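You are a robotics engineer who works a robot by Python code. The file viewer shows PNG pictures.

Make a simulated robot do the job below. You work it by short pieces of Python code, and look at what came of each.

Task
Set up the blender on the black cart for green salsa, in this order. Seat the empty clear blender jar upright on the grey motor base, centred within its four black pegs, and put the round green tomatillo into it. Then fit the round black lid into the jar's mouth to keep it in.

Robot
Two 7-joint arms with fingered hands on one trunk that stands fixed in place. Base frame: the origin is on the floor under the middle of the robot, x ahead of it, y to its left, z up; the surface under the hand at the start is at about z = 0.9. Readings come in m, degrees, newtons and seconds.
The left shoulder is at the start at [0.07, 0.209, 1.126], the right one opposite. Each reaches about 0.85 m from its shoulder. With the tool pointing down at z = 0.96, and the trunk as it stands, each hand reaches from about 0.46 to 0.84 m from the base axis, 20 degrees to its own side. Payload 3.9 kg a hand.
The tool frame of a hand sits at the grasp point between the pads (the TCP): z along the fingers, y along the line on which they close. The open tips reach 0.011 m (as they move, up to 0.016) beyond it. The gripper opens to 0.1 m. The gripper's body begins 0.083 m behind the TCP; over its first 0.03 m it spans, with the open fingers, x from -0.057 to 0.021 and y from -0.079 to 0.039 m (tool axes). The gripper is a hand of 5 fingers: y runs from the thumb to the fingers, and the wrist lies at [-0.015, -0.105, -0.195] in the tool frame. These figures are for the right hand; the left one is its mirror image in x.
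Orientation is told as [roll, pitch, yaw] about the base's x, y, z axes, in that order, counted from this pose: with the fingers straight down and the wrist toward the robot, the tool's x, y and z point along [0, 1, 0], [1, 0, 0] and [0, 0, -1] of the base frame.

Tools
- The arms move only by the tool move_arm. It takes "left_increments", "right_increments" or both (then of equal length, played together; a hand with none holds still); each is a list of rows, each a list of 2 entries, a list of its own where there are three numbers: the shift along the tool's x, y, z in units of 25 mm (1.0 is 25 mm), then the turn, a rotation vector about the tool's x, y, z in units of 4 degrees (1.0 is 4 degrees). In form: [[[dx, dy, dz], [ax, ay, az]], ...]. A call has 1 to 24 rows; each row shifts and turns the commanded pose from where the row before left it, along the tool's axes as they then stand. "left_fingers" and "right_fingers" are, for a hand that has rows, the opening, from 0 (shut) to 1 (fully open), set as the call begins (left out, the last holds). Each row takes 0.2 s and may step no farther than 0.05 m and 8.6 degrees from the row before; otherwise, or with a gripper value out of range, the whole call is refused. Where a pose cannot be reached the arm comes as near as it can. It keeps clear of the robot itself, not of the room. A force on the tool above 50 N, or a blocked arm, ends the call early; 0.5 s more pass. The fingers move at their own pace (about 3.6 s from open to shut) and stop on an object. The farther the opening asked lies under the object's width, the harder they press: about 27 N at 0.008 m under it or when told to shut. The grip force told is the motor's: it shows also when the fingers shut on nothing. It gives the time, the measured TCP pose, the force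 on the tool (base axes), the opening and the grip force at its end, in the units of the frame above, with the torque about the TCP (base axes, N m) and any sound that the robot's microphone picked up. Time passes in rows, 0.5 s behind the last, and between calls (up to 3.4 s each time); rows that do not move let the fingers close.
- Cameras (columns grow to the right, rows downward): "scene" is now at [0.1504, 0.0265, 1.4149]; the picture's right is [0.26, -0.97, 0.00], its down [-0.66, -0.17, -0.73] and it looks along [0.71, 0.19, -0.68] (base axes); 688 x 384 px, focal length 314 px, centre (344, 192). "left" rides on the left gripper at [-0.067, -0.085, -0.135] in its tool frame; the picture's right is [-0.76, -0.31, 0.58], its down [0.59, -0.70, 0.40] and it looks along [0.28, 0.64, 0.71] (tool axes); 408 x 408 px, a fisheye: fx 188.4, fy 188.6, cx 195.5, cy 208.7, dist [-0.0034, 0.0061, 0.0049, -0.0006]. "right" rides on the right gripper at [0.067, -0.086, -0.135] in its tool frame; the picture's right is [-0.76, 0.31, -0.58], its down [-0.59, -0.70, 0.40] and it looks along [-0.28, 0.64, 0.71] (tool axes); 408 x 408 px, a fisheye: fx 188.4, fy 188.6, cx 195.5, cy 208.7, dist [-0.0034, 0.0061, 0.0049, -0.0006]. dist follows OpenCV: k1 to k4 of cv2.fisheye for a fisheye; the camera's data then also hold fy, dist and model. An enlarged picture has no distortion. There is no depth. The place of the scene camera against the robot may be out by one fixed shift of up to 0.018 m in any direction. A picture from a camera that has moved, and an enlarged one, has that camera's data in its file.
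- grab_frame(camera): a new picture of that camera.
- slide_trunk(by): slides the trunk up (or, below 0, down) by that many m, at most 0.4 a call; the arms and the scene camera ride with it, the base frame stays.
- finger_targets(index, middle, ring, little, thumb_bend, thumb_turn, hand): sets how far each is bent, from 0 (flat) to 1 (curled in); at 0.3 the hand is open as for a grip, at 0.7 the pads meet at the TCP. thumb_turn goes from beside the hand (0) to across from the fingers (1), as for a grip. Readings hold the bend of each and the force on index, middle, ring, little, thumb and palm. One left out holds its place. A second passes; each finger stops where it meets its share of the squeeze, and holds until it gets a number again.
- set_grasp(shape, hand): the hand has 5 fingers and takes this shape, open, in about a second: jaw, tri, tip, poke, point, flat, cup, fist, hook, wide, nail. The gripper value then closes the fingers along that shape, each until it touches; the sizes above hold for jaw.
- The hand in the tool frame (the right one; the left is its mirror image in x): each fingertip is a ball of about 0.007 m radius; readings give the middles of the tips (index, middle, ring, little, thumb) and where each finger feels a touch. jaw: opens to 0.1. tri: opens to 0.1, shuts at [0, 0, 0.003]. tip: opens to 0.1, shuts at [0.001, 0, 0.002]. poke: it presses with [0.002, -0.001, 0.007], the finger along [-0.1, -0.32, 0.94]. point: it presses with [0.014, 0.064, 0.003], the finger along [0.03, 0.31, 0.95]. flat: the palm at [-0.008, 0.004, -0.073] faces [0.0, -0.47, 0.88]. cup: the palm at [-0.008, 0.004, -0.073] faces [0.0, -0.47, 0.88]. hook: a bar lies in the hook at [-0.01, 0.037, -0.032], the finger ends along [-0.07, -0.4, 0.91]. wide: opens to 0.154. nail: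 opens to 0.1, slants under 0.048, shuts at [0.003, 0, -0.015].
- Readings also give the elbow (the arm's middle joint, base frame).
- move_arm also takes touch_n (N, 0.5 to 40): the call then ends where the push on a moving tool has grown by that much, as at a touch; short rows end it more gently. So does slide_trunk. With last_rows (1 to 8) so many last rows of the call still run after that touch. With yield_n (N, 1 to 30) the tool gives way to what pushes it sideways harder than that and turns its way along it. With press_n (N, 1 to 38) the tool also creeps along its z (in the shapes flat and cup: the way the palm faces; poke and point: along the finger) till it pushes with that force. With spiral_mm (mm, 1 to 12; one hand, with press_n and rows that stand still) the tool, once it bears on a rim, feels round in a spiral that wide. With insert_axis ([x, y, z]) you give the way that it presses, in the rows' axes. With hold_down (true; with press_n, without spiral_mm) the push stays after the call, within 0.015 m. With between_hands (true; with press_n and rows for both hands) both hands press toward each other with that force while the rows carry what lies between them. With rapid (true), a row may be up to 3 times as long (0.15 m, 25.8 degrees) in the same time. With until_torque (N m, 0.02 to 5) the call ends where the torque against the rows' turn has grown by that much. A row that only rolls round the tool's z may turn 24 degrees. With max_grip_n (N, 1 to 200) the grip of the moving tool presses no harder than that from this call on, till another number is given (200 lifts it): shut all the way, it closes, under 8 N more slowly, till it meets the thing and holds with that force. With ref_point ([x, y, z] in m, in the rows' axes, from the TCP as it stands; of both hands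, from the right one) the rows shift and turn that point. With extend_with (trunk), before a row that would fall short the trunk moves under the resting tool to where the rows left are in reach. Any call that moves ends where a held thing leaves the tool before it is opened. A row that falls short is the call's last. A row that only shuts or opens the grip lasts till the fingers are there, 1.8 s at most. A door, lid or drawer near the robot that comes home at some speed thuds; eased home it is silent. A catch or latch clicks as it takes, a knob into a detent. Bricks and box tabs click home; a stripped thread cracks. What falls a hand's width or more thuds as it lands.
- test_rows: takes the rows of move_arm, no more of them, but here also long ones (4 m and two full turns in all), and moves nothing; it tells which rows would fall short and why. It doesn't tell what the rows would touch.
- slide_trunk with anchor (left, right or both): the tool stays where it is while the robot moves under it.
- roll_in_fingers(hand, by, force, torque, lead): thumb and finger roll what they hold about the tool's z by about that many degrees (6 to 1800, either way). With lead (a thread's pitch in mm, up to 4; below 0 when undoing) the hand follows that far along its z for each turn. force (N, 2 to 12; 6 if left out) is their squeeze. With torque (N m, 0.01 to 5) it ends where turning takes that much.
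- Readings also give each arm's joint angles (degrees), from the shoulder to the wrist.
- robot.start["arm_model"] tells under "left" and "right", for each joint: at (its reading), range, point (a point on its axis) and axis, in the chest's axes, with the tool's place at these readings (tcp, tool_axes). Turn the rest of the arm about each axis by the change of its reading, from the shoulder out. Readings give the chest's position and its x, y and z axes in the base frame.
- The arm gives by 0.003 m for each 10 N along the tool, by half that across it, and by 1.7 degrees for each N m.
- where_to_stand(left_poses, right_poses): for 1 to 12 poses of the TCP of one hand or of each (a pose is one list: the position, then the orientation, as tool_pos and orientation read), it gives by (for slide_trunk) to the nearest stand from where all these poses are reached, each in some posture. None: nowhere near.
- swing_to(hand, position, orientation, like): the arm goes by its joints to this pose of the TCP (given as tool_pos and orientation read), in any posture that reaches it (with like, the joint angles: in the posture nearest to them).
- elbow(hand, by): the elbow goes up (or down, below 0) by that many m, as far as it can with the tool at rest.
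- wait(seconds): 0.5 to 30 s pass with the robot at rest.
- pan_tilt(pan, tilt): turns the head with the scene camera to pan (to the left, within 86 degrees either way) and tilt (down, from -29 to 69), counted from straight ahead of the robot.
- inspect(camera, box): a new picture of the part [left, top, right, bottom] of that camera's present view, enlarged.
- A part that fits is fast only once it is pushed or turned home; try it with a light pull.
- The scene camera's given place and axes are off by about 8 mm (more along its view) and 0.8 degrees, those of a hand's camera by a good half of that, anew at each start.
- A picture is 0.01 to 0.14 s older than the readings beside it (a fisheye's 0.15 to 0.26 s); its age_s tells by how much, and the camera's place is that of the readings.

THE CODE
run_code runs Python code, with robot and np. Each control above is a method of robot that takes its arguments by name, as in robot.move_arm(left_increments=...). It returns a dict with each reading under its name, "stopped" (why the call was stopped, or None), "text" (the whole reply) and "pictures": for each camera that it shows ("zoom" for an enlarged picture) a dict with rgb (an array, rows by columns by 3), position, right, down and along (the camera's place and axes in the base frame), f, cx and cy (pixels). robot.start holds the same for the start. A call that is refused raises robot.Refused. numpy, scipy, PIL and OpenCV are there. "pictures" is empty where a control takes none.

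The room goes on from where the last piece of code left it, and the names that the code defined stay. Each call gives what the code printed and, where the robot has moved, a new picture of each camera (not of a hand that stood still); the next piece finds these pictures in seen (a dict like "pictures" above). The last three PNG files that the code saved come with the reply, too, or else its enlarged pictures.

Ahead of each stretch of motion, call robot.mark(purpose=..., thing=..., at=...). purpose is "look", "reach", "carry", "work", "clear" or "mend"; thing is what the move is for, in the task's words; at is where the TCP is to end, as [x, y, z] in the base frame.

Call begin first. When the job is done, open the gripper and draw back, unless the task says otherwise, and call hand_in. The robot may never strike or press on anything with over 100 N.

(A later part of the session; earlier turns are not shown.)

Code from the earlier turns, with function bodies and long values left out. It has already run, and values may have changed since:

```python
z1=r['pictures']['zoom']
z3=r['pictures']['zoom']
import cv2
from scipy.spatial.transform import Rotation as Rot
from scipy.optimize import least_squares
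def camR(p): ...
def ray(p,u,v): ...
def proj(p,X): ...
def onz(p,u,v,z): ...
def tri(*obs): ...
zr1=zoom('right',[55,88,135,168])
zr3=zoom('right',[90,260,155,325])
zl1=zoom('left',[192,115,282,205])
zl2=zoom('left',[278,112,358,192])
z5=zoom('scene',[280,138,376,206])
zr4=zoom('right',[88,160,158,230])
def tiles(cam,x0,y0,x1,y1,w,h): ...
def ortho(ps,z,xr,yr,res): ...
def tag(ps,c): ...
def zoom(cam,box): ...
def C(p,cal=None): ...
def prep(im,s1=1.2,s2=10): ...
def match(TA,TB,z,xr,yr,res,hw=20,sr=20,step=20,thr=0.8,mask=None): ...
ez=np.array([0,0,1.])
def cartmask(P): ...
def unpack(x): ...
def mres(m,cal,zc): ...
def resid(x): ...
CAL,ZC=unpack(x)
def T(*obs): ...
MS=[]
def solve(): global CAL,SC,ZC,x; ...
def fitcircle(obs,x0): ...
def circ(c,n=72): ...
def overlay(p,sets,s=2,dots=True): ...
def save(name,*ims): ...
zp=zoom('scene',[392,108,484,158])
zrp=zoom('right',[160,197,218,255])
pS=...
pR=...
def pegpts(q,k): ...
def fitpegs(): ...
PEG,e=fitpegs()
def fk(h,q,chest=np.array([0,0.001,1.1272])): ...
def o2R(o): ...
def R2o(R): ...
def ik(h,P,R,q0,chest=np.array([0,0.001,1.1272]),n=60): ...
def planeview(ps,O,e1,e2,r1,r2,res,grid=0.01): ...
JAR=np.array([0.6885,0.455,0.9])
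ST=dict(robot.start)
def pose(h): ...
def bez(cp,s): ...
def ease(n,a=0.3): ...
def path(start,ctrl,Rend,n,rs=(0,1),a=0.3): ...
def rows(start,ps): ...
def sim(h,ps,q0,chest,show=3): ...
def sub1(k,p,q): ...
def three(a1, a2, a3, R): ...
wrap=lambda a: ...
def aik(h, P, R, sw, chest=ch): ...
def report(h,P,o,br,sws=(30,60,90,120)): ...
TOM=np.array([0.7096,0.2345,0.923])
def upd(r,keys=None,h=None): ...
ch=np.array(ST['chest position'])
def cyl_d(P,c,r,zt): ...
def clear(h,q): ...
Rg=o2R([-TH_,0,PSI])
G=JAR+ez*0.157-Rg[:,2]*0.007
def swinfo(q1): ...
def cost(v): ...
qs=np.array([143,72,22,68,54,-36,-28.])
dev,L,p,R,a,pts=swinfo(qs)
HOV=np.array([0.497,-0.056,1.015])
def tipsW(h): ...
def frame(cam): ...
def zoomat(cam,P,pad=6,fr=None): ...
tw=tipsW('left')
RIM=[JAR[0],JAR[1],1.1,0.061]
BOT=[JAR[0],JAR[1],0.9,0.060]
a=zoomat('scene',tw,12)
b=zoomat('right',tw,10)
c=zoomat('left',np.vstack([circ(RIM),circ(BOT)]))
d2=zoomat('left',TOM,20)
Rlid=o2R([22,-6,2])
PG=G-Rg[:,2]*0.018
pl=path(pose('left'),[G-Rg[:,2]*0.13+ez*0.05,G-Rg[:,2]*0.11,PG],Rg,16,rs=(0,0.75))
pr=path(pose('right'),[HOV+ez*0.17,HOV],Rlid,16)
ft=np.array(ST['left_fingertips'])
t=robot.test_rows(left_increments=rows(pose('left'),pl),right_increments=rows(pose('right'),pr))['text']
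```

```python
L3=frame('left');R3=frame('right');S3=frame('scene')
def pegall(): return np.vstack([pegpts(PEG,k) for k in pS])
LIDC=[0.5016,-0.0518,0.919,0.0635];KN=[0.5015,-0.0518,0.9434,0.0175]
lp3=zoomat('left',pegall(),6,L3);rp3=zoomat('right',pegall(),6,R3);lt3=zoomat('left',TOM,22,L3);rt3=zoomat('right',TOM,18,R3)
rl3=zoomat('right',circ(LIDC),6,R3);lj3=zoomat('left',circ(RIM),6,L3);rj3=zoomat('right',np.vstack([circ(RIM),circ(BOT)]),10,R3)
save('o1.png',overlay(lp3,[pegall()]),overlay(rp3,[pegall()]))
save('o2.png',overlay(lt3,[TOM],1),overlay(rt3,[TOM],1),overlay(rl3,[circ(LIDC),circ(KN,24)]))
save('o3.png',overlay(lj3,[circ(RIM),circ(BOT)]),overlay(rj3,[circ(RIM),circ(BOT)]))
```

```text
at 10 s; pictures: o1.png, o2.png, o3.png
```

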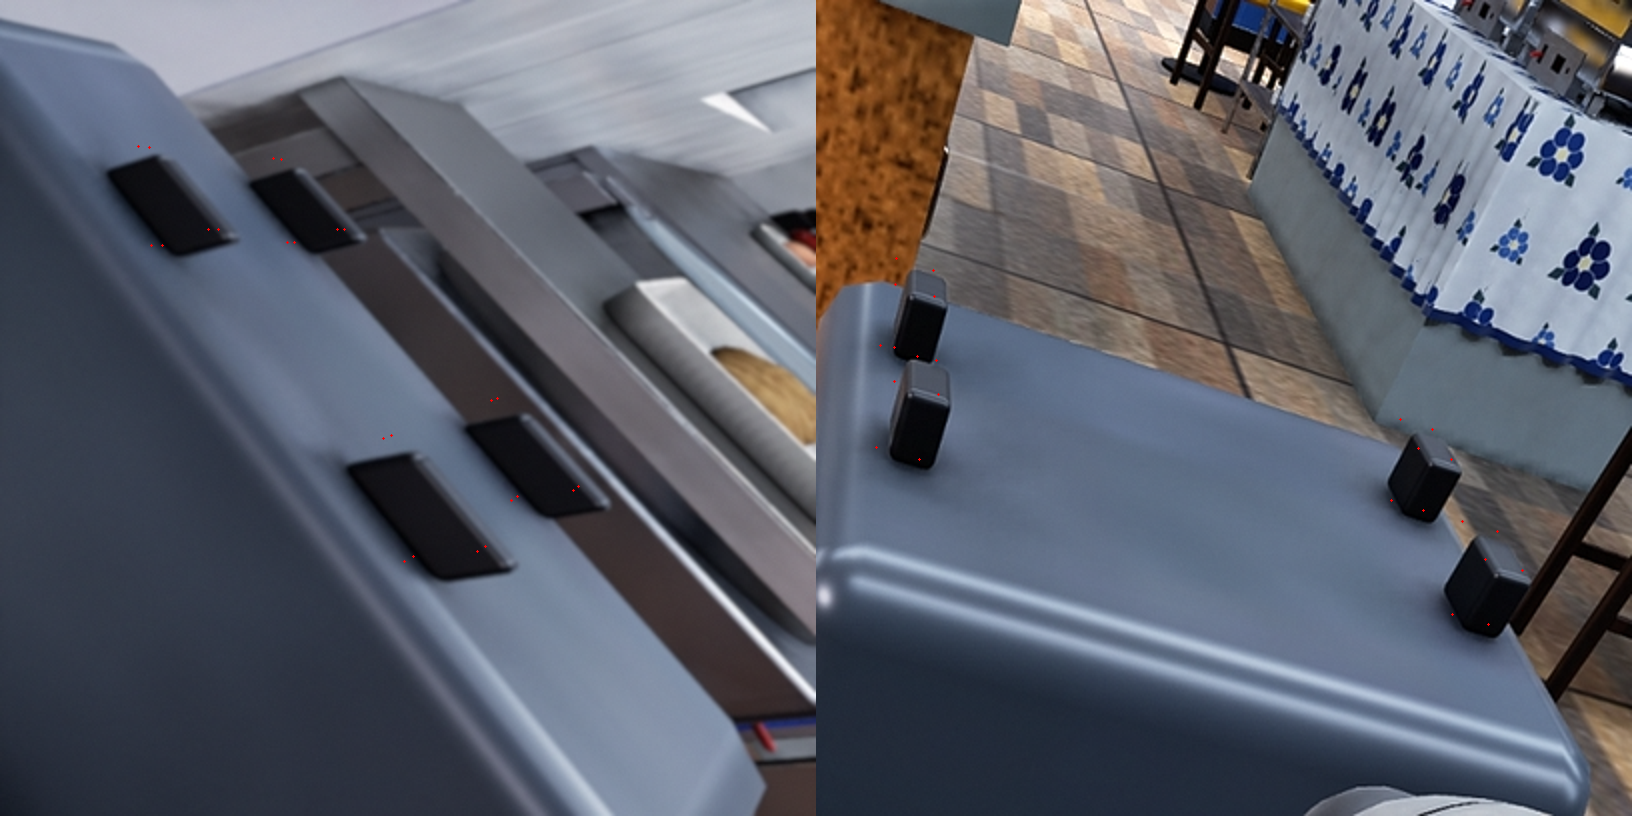

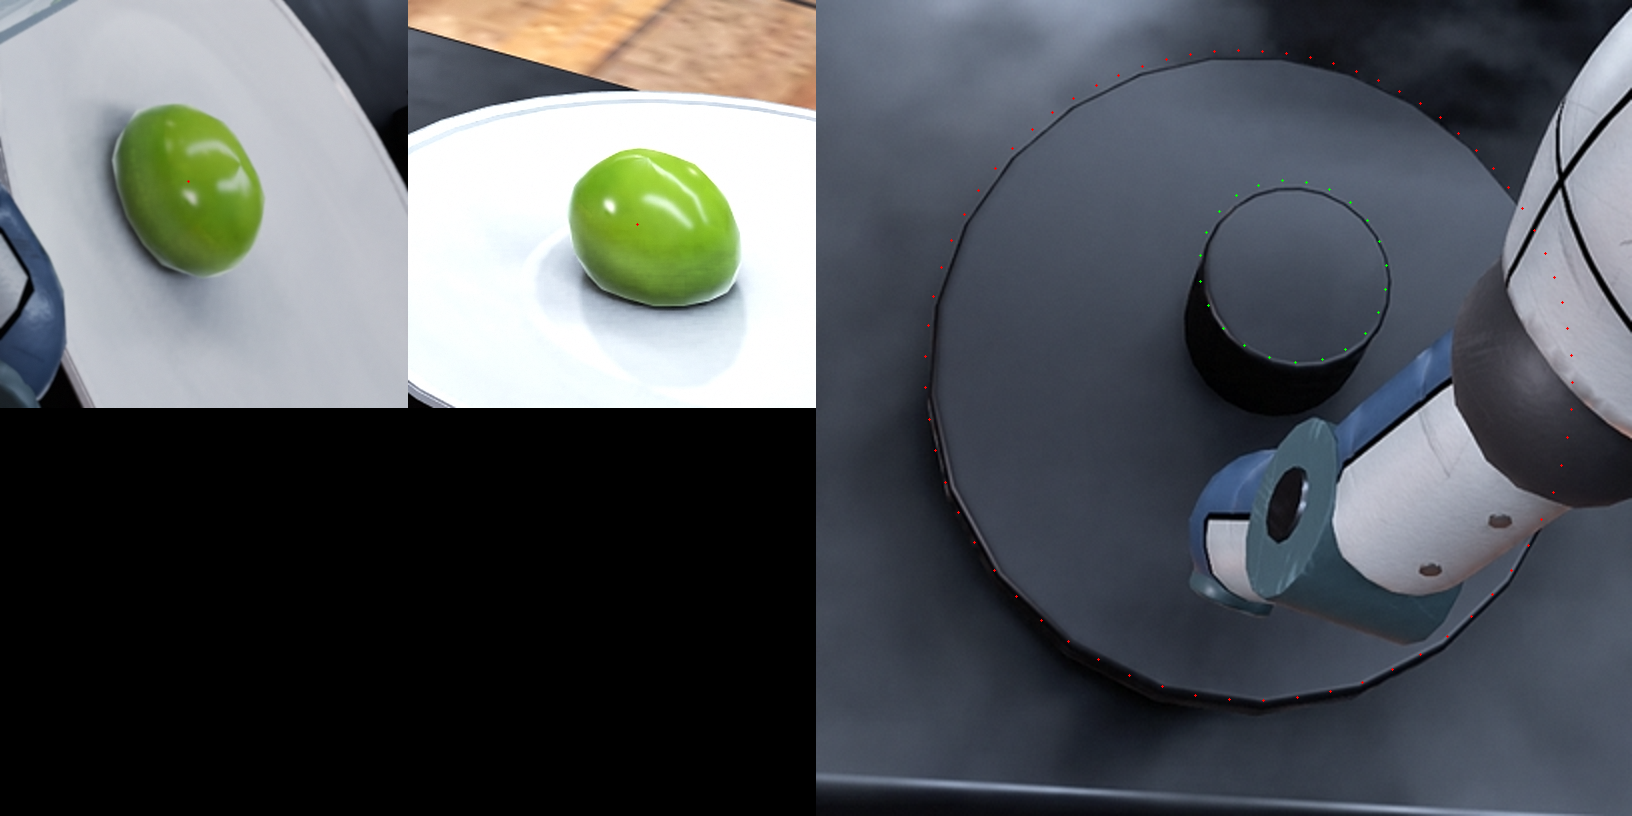

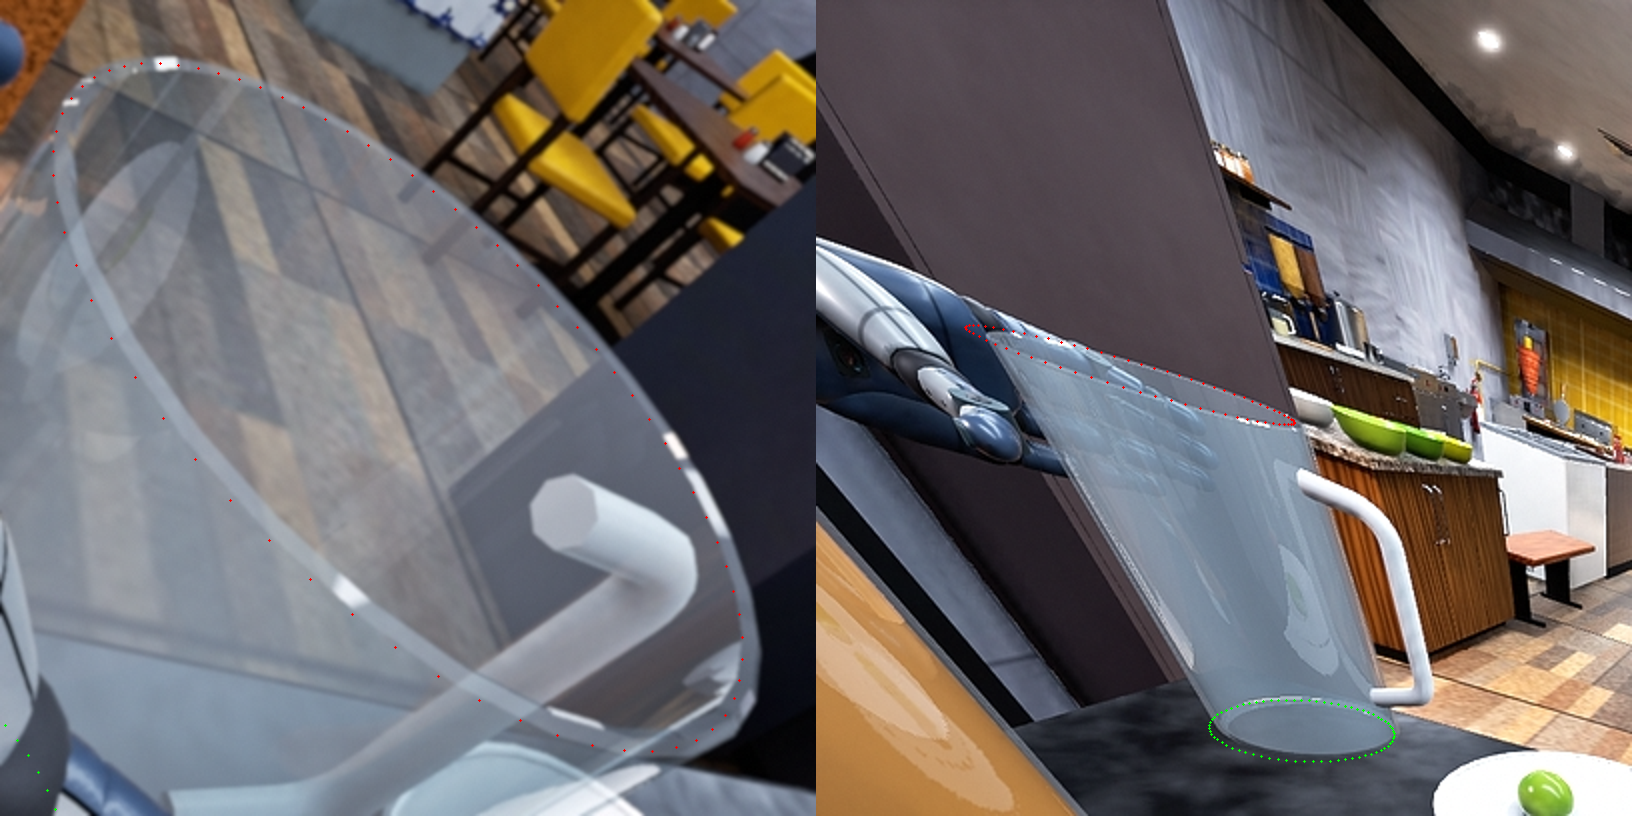

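```python
def key(p): return (p['cam'],)+tuple(np.round(p['position'],4))
SHOT={}
def C(p,cal=None,shot=None):
    c=(cal or CAL)[p['cam']]+(shot if shot is not None else SHOT).get(key(p),0)
    if '_R' not in p: p['_R']=camR(p)
    R=p['_R'];q=dict(p);q.pop('_R')
    q['position']=np.array(p['position'])+R@c[:3];R2=R@Rot.from_rotvec(c[3:]).as_matrix();q['right'],q['down'],q['along']=R2.T
    return q
def sc(pts,s=2,ox=0): return [((u-ox)/s,v/s) for u,v in pts]
def tomc(p):
    im=p['rgb'].astype(float);m=((im[...,1]-im[...,2])>35)&(im[...,1]>im[...,0]+5)
    n,lab,stt,cen=cv2.connectedComponentsWithStats(m.astype(np.uint8));k=1+stt[1:,4].argmax()
    hull=cv2.convexHull(np.argwhere(lab==k)[:,::-1].astype(np.int32))[:,0]+0.5
    D=np.array([ray(p,u,v)[1] for u,v in hull]);n_=np.linalg.lstsq(D,np.ones(len(D)),rcond=None)[0]
    return tuple(proj(p,p['position']+n_)[0]),np.arccos(1/np.linalg.norm(n_))
tp=[z5,zl2,zr4,d2,lt3,rt3]
PTS=[[(p,)+tomc(p)[0] for p in tp],[(z1,247,240),(zl1,89,351)]]
print([round(float(2*np.sin(tomc(p)[1])*np.linalg.norm(TOM-p['position'])),4) for p in tp])
PEGOBS=[(zp,k,range(6),sc(pS[k])) for k in pS]+[(zrp,k,range(6),sc(pR[k],3)) for k in pR]
PEGOBS+=[(lp3,(1,1),[0,3,4],sc([(163,153),(235,243),(175,257)])),(lp3,(-1,1),[0,3,4],sc([(416,451),(514,572),(438,582)])),
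 (lp3,(1,-1),[0,3,4],sc([(297,167),(362,243),(312,254)])),(lp3,(-1,-1),[0,3,4],sc([(524,413),(609,510),(546,519)])),
 (rp3,(1,1),[0,1,2,3,4,5],sc([(911,266),(945,276),(949,305),(910,294),(892,356),(931,366)],2,816)),
 (rp3,(-1,1),[0,1,2,3,4,5],sc([(907,357),(947,368),(953,405),(908,393),(889,460),(931,472)],2,816)),
 (rp3,(1,-1),[0,2,3,4,5],sc([(1412,430),(1464,470),(1430,460),(1401,514),(1434,524)],2,816)),
 (rp3,(-1,-1),[0,2,3,4,5],sc([(1473,536),(1533,584),(1495,574),(1461,629),(1498,640)],2,816))]
CIRC={'rim':[(z1,[(216,88),(234,62),(300,38),(340,37),(379,50),(392,68),(377,87),(340,103),(270,115),(230,107)]),
 (zr1,[(150,135),(160,117),(185,111),(230,120),(277,146),(305,178),(311,198),(295,219),(262,220),(228,211),(180,183),(158,157)]),
 (zl1,[(46,213),(57,170),(90,127),(135,99),(180,91),(206,103),(218,135),(200,185),(165,222),(115,247),(70,246)]),
 (lj3,sc([(53,170),(62,100),(100,67),(165,57),(300,101),(430,177),(560,294),(680,441),(738,555),(762,660),(745,728),(660,757),(520,709),(335,596),(215,478),(105,322)]))],
 'lid':[(z3,[(195,185),(199,150),(215,120),(243,96),(279,82),(320,78),(366,86),(410,104),(450,133),(479,168),(495,210),(494,252),(479,287),(443,316),(398,331),(355,330),(312,321),(268,300),(232,266),(207,226)]),
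 (zr3,[(120,188),(128,155),(143,122),(166,95),(195,75),(230,63),(265,64),(297,77),(321,103),(333,140),(332,177),(322,208),(300,240),(270,268),(238,283),(205,288),(172,281),(146,261),(128,232)]),
 (rl3,sc([(932,392),(937,305),(966,225),(1013,157),(1073,106),(1141,73),(1213,58),(1284,58),(1354,75),(1418,106),(1475,152),(952,485),(999,570),(1071,640),(1162,687),(1262,702),(1361,686),(1446,642),(1511,574)],2,816))],
 'knob':[(z3,[(311,157),(320,137),(346,128),(378,137),(398,168),(388,190),(362,198),(328,186)]),(zr3,[(215,173),(224,148),(250,135),(268,142),(275,160),(266,185),(240,198),(222,192)]),
 (rl3,sc([(1204,272),(1226,215),(1290,187),(1358,213),(1390,285),(1366,340),(1305,364),(1238,340)],2,816))]}
CX={'rim':np.array(RIM),'lid':np.array(LIDC),'knob':np.array(KN)}
MS=[m for m in MS if m['plane']=='floor']
def rays(q,uv):
    uv=np.array(uv,float);d=np.c_[(uv[:,0]-q['cx'])/q['f'],(uv[:,1]-q['cy'])/q['f'],np.ones(len(uv))]@np.array([q['right'],q['down'],q['along']])
    return d/np.linalg.norm(d,axis=1)[:,None]
def circres(q,uv,c,n=ez):
    D=rays(q,uv);o=q['position'];c0=np.array(c[:3]);t=((c0-o)@n)/(D@n);X=o+D*t[:,None]-c0;r=np.linalg.norm(X,axis=1);u=X/r[:,None]
    tang=np.cross(n,u);m=np.cross(tang,D);m/=np.linalg.norm(m,axis=1)[:,None]
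    return (r-c[3])*np.abs((u*m).sum(1))
def BA():
    global CAL,SHOT,PEG,CX
    ps=[o[0] for obs in PTS for o in obs]+[o[0] for o in PEGOBS]+[o[0] for v in CIRC.values() for o in v]
    ks=sorted(set(key(p) for p in ps));cn=list(CX)
    def un(x):
        cal={'scene':x[0:6],'right':x[6:12],'left':x[12:18]};peg=x[18:27];cx={n:x[27+4*i:31+4*i] for i,n in enumerate(cn)};o=27+4*len(cn)
        return cal,peg,cx,{k:x[o+6*i:o+6*i+6] for i,k in enumerate(ks)}
    def f(x,parts=False):
        cal,peg,cx,sh=un(x);r=[];cache={}
        def Cc(p):
            if id(p) not in cache: cache[id(p)]=C(p,cal,sh)
            return cache[id(p)]
        for m in MS:
            a,b=Cc(m['a']),Cc(m['b']);da=m['d'][:,:3]@camR(a).T;P=a['position']+da*((0-a['position'][2])/da[:,2])[:,None]
            db=(P-b['position'])@camR(b);db/=np.linalg.norm(db,axis=1)[:,None];e=(db-m['d'][:,3:6])/0.001;n=np.linalg.norm(e,axis=1)+1e-9
            r.append((e*(np.sqrt(np.log1p(n**2))/n)[:,None]).ravel())
        for obs in PTS:
            rs=[ray(Cc(p),u,v) for p,u,v in obs]
            A=sum(np.eye(3)-np.outer(d,d) for o,d in rs);b=sum((np.eye(3)-np.outer(d,d))@o for o,d in rs);X=np.linalg.solve(A,b)
            r.append(np.concatenate([np.cross(X-o,d)/0.0005 for o,d in rs]))
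        for p,k,ids,uv in PEGOBS:
            q=Cc(p);r.append((np.cross(pegpts(peg,k)[list(ids)]-q['position'],rays(q,uv))/0.0005).ravel())
        for n in cn:
            for p,uv in CIRC[n]: r.append(circres(Cc(p),uv,cx[n])/0.001)
        if parts: return [round(float(np.sqrt(np.mean(a**2))),2) for a in r]
        r.append(x[0:3]/0.010);r.append(x[3:6]/np.radians(0.6))
        for k in (6,12): r.append(x[k:k+3]/np.array([0.003,0.003,0.005]));r.append(x[k+3:k+6]/np.radians(0.35))
        for k in ks: r.append(sh[k][:3]/0.0006);r.append(sh[k][3:]/np.radians(0.1))
        return np.concatenate(r)
    x0=np.concatenate([CAL['scene'],CAL['right'],CAL['left'],PEG]+[CX[n] for n in cn]+[SHOT.get(k,np.zeros(6)) for k in ks])
    s=least_squares(f,x0,x_scale=0.01,max_nfev=12);CAL,PEG,CX,SHOT=un(s.x)
    sd=np.sqrt(np.diag(np.linalg.inv(s.jac.T@s.jac)))
    for k in CAL: print(k,CAL[k][:3]*1000,np.degrees(CAL[k][3:]))
    for k in ks: print(k[0],(SHOT[k][:3]*1000).round(1),np.degrees(SHOT[k][3:]).round(2))
    print('PEG',PEG,sd[18:21],'inner',np.hypot(PEG[4]-PEG[6],PEG[5]-PEG[7]));print(CX);print(f(s.x,True))
    for obs in PTS: print(T(*obs))
BA()
```

```text
[0.0427, 0.0439, 0.0434, 0.0442, 0.0439, 0.0425]
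scene [-2.045   4.9659 -4.1694] [-0.6052  0.6963  0.0989]
right [-1.0309 -0.0959 -9.181 ] [-0.1697 -0.2875  0.0419]
left [-0.4884  2.8946  9.6074] [ 0.0345  0.0022 -0.0831]
left [ 0.1  0.2 -0.2] [ 0.02  0.06 -0.03]
left [-0.4  0.1 -0.1] [-0.03 -0.05  0.08]
left [ 0.3 -0.1  0.4] [ 0.01 -0.01 -0.05]
right [-0.2 -0.1 -0.1] [-0.   -0.11 -0.21]
right [ 0.2  0.1 -0. ] [-0.01  0.09  0.22]
scene [-0.  0. -0.] [-0.02  0.02  0.  ]
PEG [ 0.7498 -0.0334  1.054   0.3232  0.03    0.068   0.0095  0.0046  0.0137] [0.0022 0.0015 0.0011] inner 0.06659482661562412
{'rim': array([0.6868, 0.4552, 1.0997, 0.0605]), 'lid': array([ 0.4987, -0.0497,  0.9197,  0.0634]), 'knob': array([ 0.4987, -0.0496,  0.944 ,  0.0174])}
[0.35, 0.4, 0.37, 0.43, 0.52, 0.22, 0.17, 0.25, 0.19, 0.51, 0.38, 0.35, 0.38, 0.55, 0.48, 0.65, 0.49, 0.5, 0.51, 0.31, 0.35, 0.9, 0.67, 0.32, 0.45, 0.38, 0.34, 0.18, 0.3, 0.17, 0.23]
(array([0.7101, 0.236 , 0.9217]), [0.0003, 0.0004, 0.0006, 0.0003, 0.0002, 0.0004])
(array([0.7169, 0.5927, 0.905 ]), [0.0005, 0.0005])
at 10 s; pictures: none, as the robot has not moved
```

```python
JAR=np.array([0.6868,0.4552,0.9]);TOM=np.array([0.7101,0.236,0.922]);SEAT=np.array([PEG[0],PEG[1],PEG[2]-PEG[8]])
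G=JAR+ez*0.156-Rg[:,2]*0.005
Z=[[0,0,0],[0,0,0]]
r=robot.move_arm(left_increments=rows(pose('left'),path(pose('left'),[G],Rg,4)),touch_n=3);upd(r,h='left')
r=upd(robot.move_arm(left_increments=[Z]*2,left_fingers=0.0),h='left')
a=zoomat('scene',np.vstack([tipsW('left'),circ(RIM),circ(BOT)]),12);b=zoomat('right',np.vstack([circ(RIM),circ(BOT)]),10);c=zoomat('left',np.vstack([tipsW('left'),circ(RIM)]),10)
RIM=list(CX['rim']);BOT=[RIM[0],RIM[1],0.9,0.060]
save('o1.png',overlay(a,[circ(RIM),circ(BOT)]));save('o2.png',overlay(b,[circ(RIM),circ(BOT)]),overlay(c,[circ(RIM),circ(BOT)]))
```

```text
t: 11.9
left_tool_pos: [0.685, 0.4594, 1.0575]
left_orientation: [-72.2, -0.2, 30.0]
left_wrist_force: [0.7, -0.5, -0.2]
left_wrist_torque: [0.0, -0.02, 0.03]
left_grip_width: 0.1534
left_finger_force: 0.0
left_shape: wide
left_bend: [0.11, 0.13, 0.1, 0.0, 0.0, 1.0]
left_finger forces: [0.1, 0.1, 0.0, 0.0, 0.0, 0.1]
left_fingertips: [[-0.0062, 0.0823, -0.0197], [0.0115, 0.0841, -0.0162], [0.0283, 0.0841, -0.0188], [0.047, 0.0761, -0.0426], [0.0009, -0.0856, -0.0146]]
left_joint angles: [117.0, 62.8, 25.9, 60.8, 55.6, -44.1, -24.7]
left_elbow: [0.2092, 0.46, 1.2348]
left joints allow a turn about the tool's z of: [40.0, -70.0]
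trunk travel left (down, up): [-0.837, 0.003]
chest position: [0.0009, 0.0001, 1.1956]
chest axes: [[1.0, 0.0, -0.0001], [0.0, 1.0, 0.0001], [0.0001, -0.0001, 1.0]]
head pan, tilt: [14.8, 42.9]
t: 14.2
left_tool_pos: [0.6856, 0.4614, 1.0571]
left_orientation: [-72.3, -0.6, 30.1]
left_wrist_force: [1.4, 0.4, -0.4]
left_mean force: [0.4, 0.63, 0.48]
left_wrist_torque: [-0.01, -0.39, 0.08]
left_grip_width: 0.1191
left_finger_force: 26.8
left_shape: wide
left_bend: [0.29, 0.29, 0.3, 0.0, 0.0, 1.0]
left_finger forces: [15.3, 8.3, 3.2, 0.0, 25.1, 0.0]
left_fingertips: [[-0.0074, 0.06, -0.0031], [0.0112, 0.059, 0.0021], [0.0271, 0.0585, 0.0003], [0.0476, 0.0758, -0.0414], [-0.0022, -0.0686, -0.0011]]
left_touch: [[-0.0079, 0.0545, -0.0121], [0.0111, 0.0547, 0.0018], [0.027, 0.0531, -0.001], -, [-0.002, -0.0627, -0.001]]
left_joint angles: [116.7, 63.0, 26.4, 60.8, 55.9, -44.0, -25.5]
left_elbow: [0.2083, 0.4611, 1.237]
left joints allow a turn about the tool's z of: [40.0, -70.0]
trunk travel left (down, up): [-0.837, 0.003]
chest position: [0.0009, 0.0005, 1.1955]
chest axes: [[1.0, 0.0, -0.0001], [0.0, 1.0, -0.0003], [0.0001, 0.0003, 1.0]]
head pan, tilt: [14.8, 42.9]
at 14 s; pictures: scene, left, o1.png, o2.png
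```

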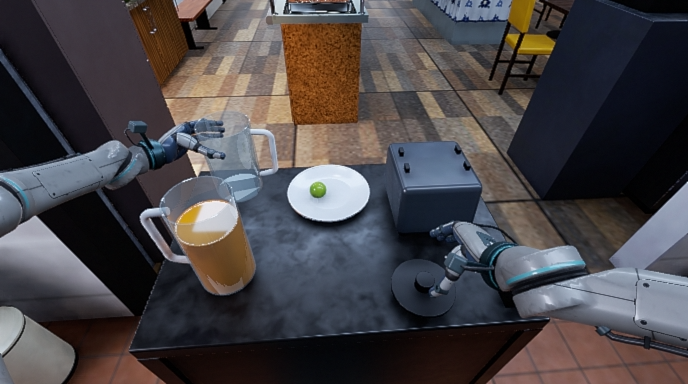

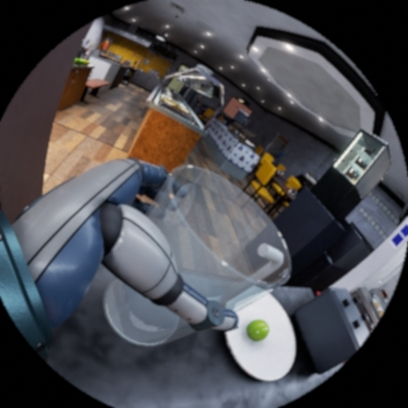

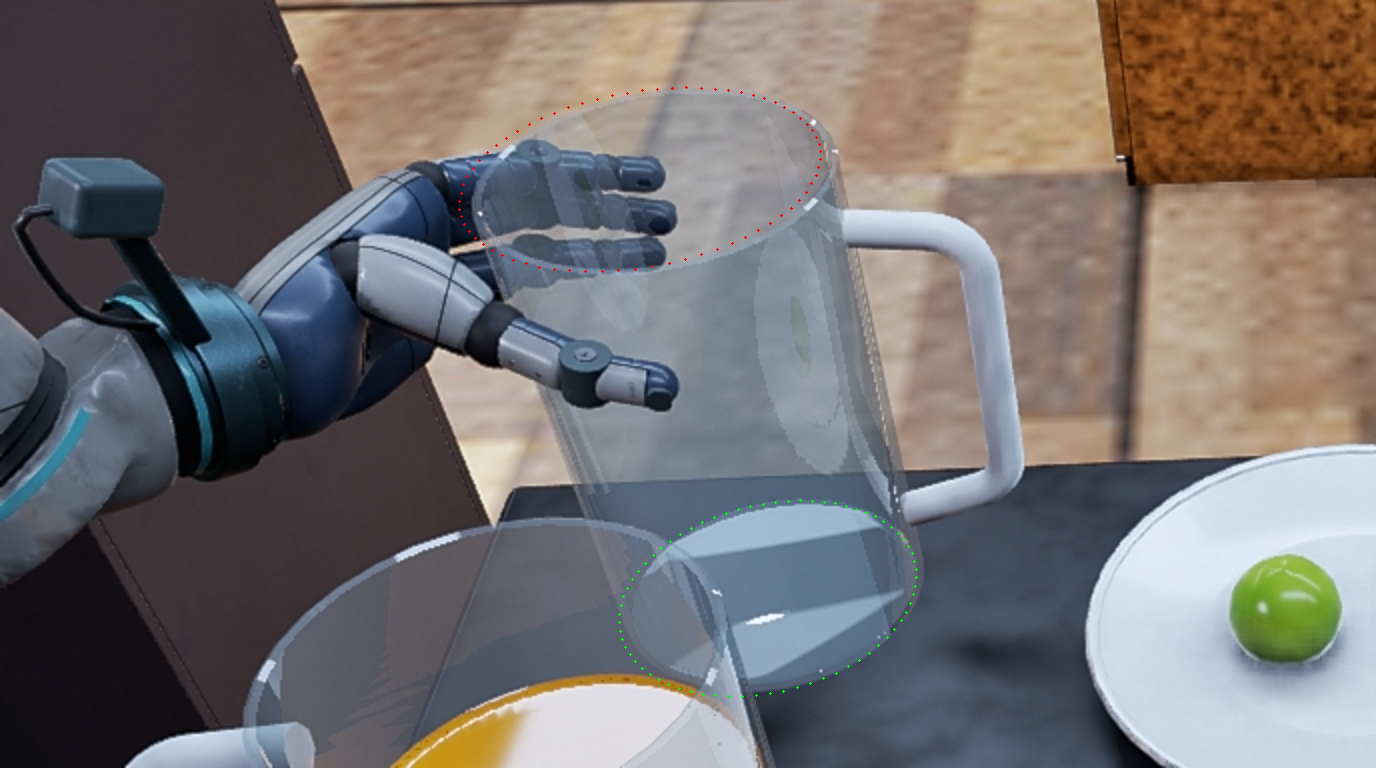

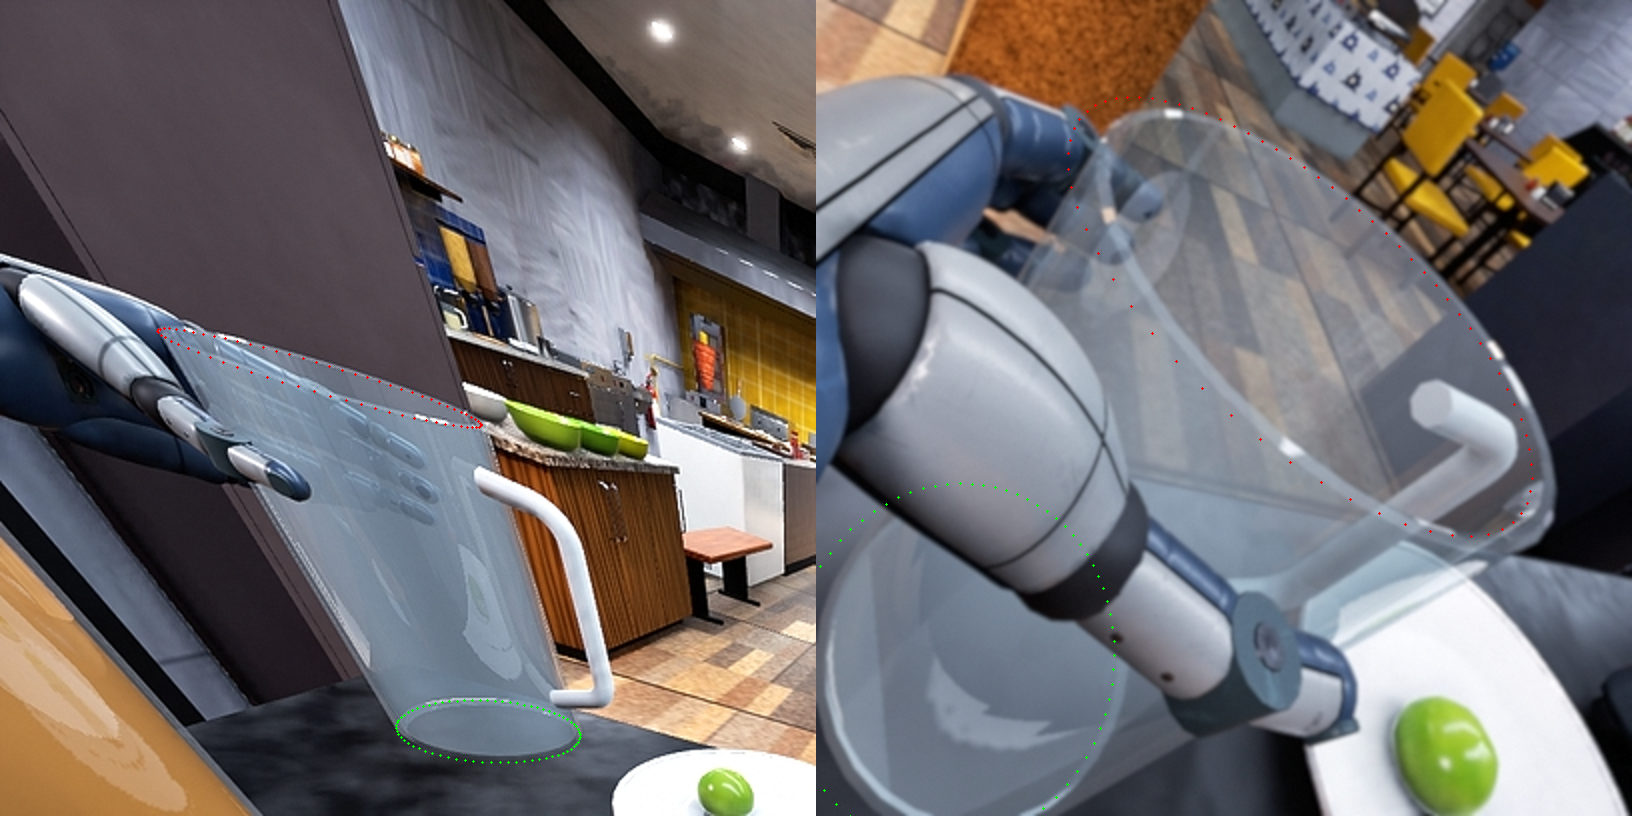

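```python
robot.mark(purpose='carry',thing='empty clear blender jar',at=(SEAT+[0,0.01,0.157]).round(3).tolist())
Pg,Rg1=pose('left')
r=upd(robot.move_arm(left_increments=rows(pose('left'),path(pose('left'),[Pg+ez*0.045],Rg1,5))),h='left')
dP=pose('left')[0]-Pg+[0,-0.003,0]
RIM2=np.array(RIM)+np.r_[dP,0];BOT2=np.array(BOT)+np.r_[dP,0]
a=zoomat('scene',np.vstack([circ(RIM2),circ(BOT2)]),5);b=zoomat('right',np.vstack([circ(RIM2),circ(BOT2)]),8);c=zoomat('left',np.vstack([circ(BOT2),circ(RIM2)]),10)
save('o1.png',overlay(a,[circ(RIM2),circ(BOT2)]));save('o2.png',overlay(b,[circ(RIM2),circ(BOT2)]),overlay(c,[circ(RIM2),circ(BOT2)]))
```

```text
t: 15.7
left_tool_pos: [0.6862, 0.461, 1.1023]
left_orientation: [-72.1, -0.1, 29.9]
left_wrist_force: [-0.4, -0.4, -5.5]
left_wrist_torque: [0.1, -0.02, -0.03]
left_grip_width: 0.1084
left_finger_force: 26.9
left_shape: wide
left_bend: [0.31, 0.31, 0.32, 0.0, 0.0, 1.0]
left_finger forces: [13.1, 6.9, 4.6, 0.0, 24.4, 0.0]
left_fingertips: [[-0.0063, 0.0555, -0.0008], [0.0127, 0.0547, 0.0036], [0.0274, 0.0555, 0.0008], [0.0469, 0.0756, -0.0421], [0.0014, -0.0719, -0.0023]]
left_touch: [[-0.0064, 0.0515, -0.0086], [0.012, 0.0505, 0.0028], [0.0279, 0.0508, -0.0012], -, [0.0008, -0.0668, -0.002]]
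left_joint angles: [126.8, 62.6, 20.7, 62.9, 49.5, -42.7, -18.1]
left_elbow: [0.1999, 0.4629, 1.2579]
left joints allow a turn about the tool's z of: [50.0, -70.0]
trunk travel left (down, up): [-0.837, 0.003]
chest position: [0.0018, -0.0004, 1.1965]
chest axes: [[1.0, 0.0, -0.0007], [0.0, 1.0, -0.0005], [0.0007, 0.0005, 1.0]]
head pan, tilt: [14.8, 42.9]
at 16 s; pictures: scene, left, o1.png, o2.png
```

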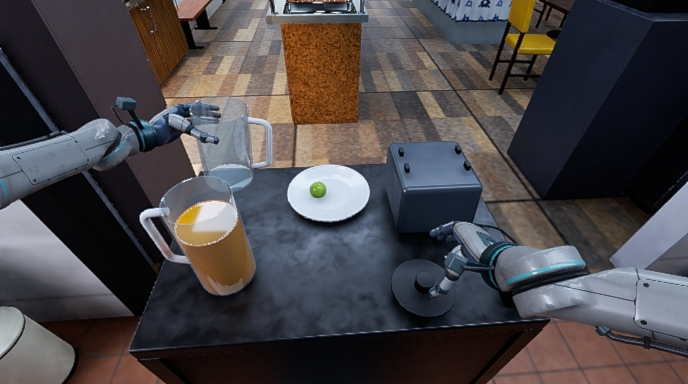

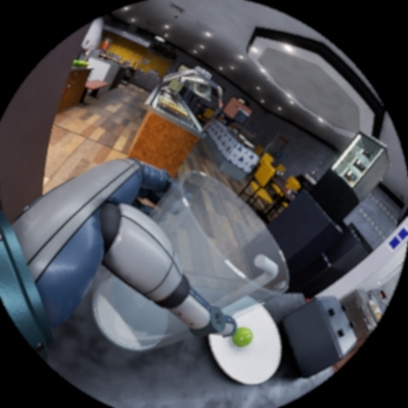

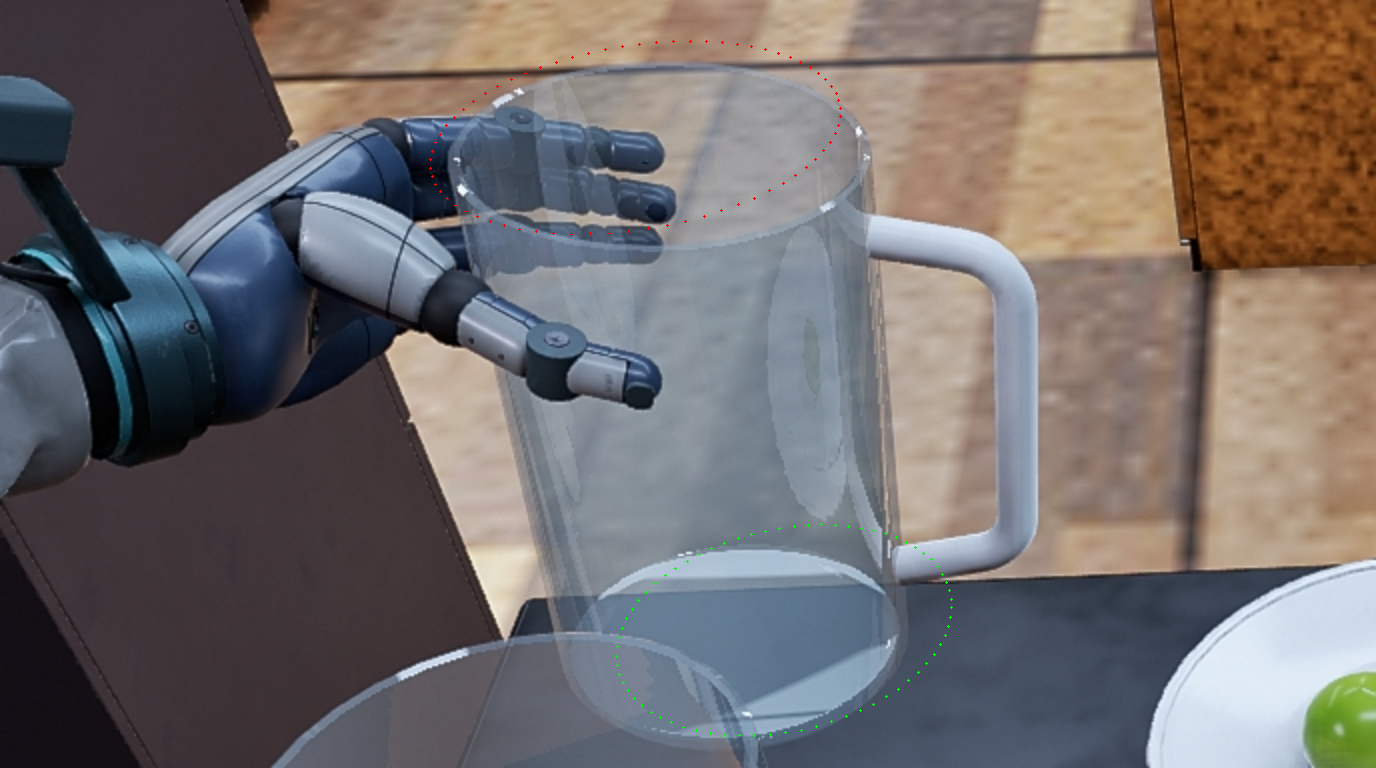

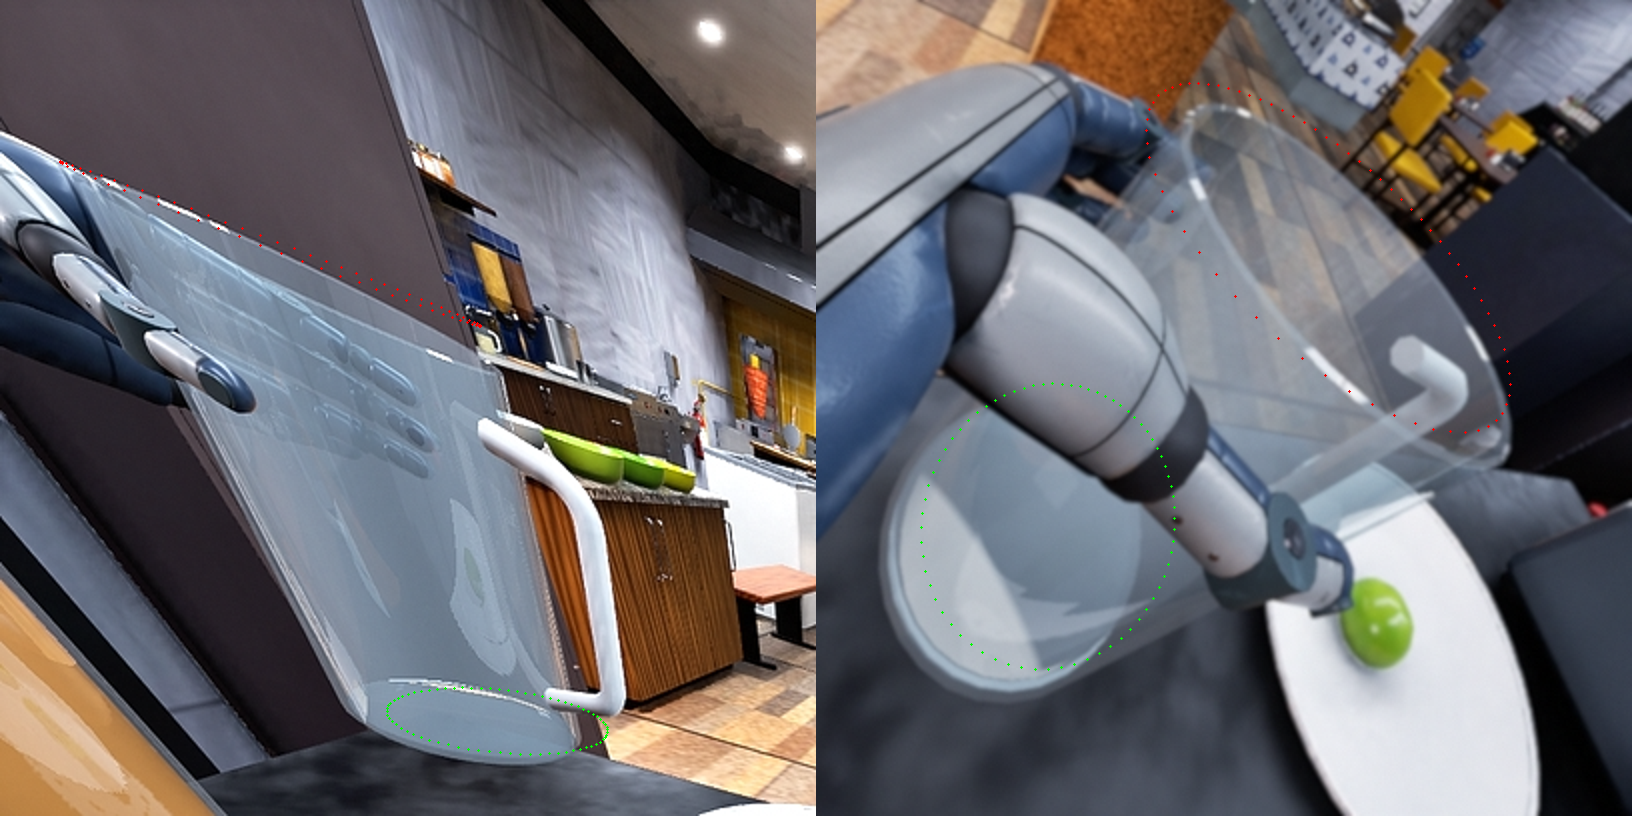

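```python
RJ=0.0605
def jaraxis(v): 
    n=np.array([v[3],v[4],1.]);return np.array(v[:3]),n/np.linalg.norm(n)
def circn(c,n,r,k=72):
    a=np.linspace(0,2*np.pi,k);e1=np.cross(n,[1,0,0]);e1/=np.linalg.norm(e1);e2=np.cross(n,e1)
    return c+r*(np.outer(np.cos(a),e1)+np.outer(np.sin(a),e2))
def jarsets(v):
    B,n=jaraxis(v);return [circn(B+0.2*n,n,RJ),circn(B,n,RJ-0.0005)]
def fitjar(rimobs,botobs,v0):
    def f(v):
        B,n=jaraxis(v)
        return np.concatenate([circres(C(p),uv,np.r_[B+0.1995*n,RJ],n) for p,uv in rimobs]+[circres(C(p),uv,np.r_[B+0.001*n,RJ-0.0005],n) for p,uv in botobs])
    s=least_squares(f,v0,x_scale=0.01);B,n=jaraxis(s.x)
    print('bottom',B,'axis',n,'tilt',np.degrees(np.arccos(n[2])).round(2),'rms',np.sqrt(np.mean(s.fun**2)).round(5));return s.x
JV=fitjar([(a,sc([(448,166),(470,120),(560,74),(680,63),(790,84),(862,128),(872,165),(830,212),(740,245),(650,253),(540,238),(470,204)])),
           (c,sc([(1180,135),(1205,104),(1280,135),(1400,235),(1478,325),(1511,420),(1495,467),(1430,455),(1345,398),(1270,318),(1200,205)],2,816))],
          [(a,sc([(565,680),(610,726),(700,749),(800,735),(880,688),(907,630)])),(b,sc([(362,722),(420,751),(500,765),(560,760)])),
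           (c,sc([(879,560),(895,630),(945,683),(1010,702),(1075,680),(1125,620),(895,480)],2,816))],np.r_[BOT2[:3],0,0])
Pl,Rl=pose('left');B,n=jaraxis(JV);Bt=Rl.T@(B-Pl);nt=Rl.T@n;print(Bt,nt,'axis at x=0:',Bt-nt*Bt[0]/nt[0])
a0,c0=a,c
r=upd(robot.wait(seconds=1.0),h='left')
a=zoomat('scene',np.vstack([circ(RIM2),circ(BOT2)]),5);b=zoomat('right',np.vstack([circ(RIM2),circ(BOT2)]),8);c=zoomat('left',np.vstack([circ(BOT2),circ(RIM2)]),10)
save('o1.png',overlay(a,jarsets(JV)));save('o2.png',overlay(b,jarsets(JV)),overlay(c,jarsets(JV)))
```

```text
bottom [0.6751 0.4634 0.9421] axis [ 0.0504 -0.1023  0.9935] tilt 6.55 rms 0.00142
[ 0.1547 -0.0087  0.042 ] [-0.9804 -0.0056 -0.1971] axis at x=0: [ 0.     -0.0096  0.0109]
t: 16.7
left_tool_pos: [0.6859, 0.4611, 1.1025]
left_orientation: [-72.0, -0.3, 30.1]
left_wrist_force: [-0.3, 0.6, -4.7]
left_mean force: [-0.08, -0.14, -4.78]
left_wrist_torque: [0.1, -0.02, 0.0]
left_grip_width: 0.1053
left_finger_force: 26.8
left_shape: wide
left_bend: [0.32, 0.32, 0.32, 0.0, 0.0, 1.0]
left_finger forces: [13.2, 6.5, 5.2, 0.0, 24.4, 0.0]
left_fingertips: [[-0.0056, 0.0559, -0.0024], [0.0127, 0.0547, 0.0036], [0.0274, 0.0555, 0.0008], [0.0468, 0.0744, -0.0404], [0.0003, -0.0718, -0.0016]]
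left_touch: [[-0.0057, 0.0507, -0.008], [0.0118, 0.05, 0.0028], [0.0279, 0.0503, -0.0007], -, [0.0001, -0.0674, -0.0028]]
left_joint angles: [127.0, 62.7, 20.7, 63.0, 49.5, -42.6, -18.2]
left_elbow: [0.1999, 0.4629, 1.2579]
trunk travel left (down, up): [-0.837, 0.003]
chest position: [0.0018, -0.0004, 1.1966]
chest axes: [[1.0, 0.0, -0.0007], [0.0, 1.0, -0.0005], [0.0007, 0.0005, 1.0]]
head pan, tilt: [14.8, 42.9]
at 17 s; pictures: scene, left, o1.png, o2.png
```

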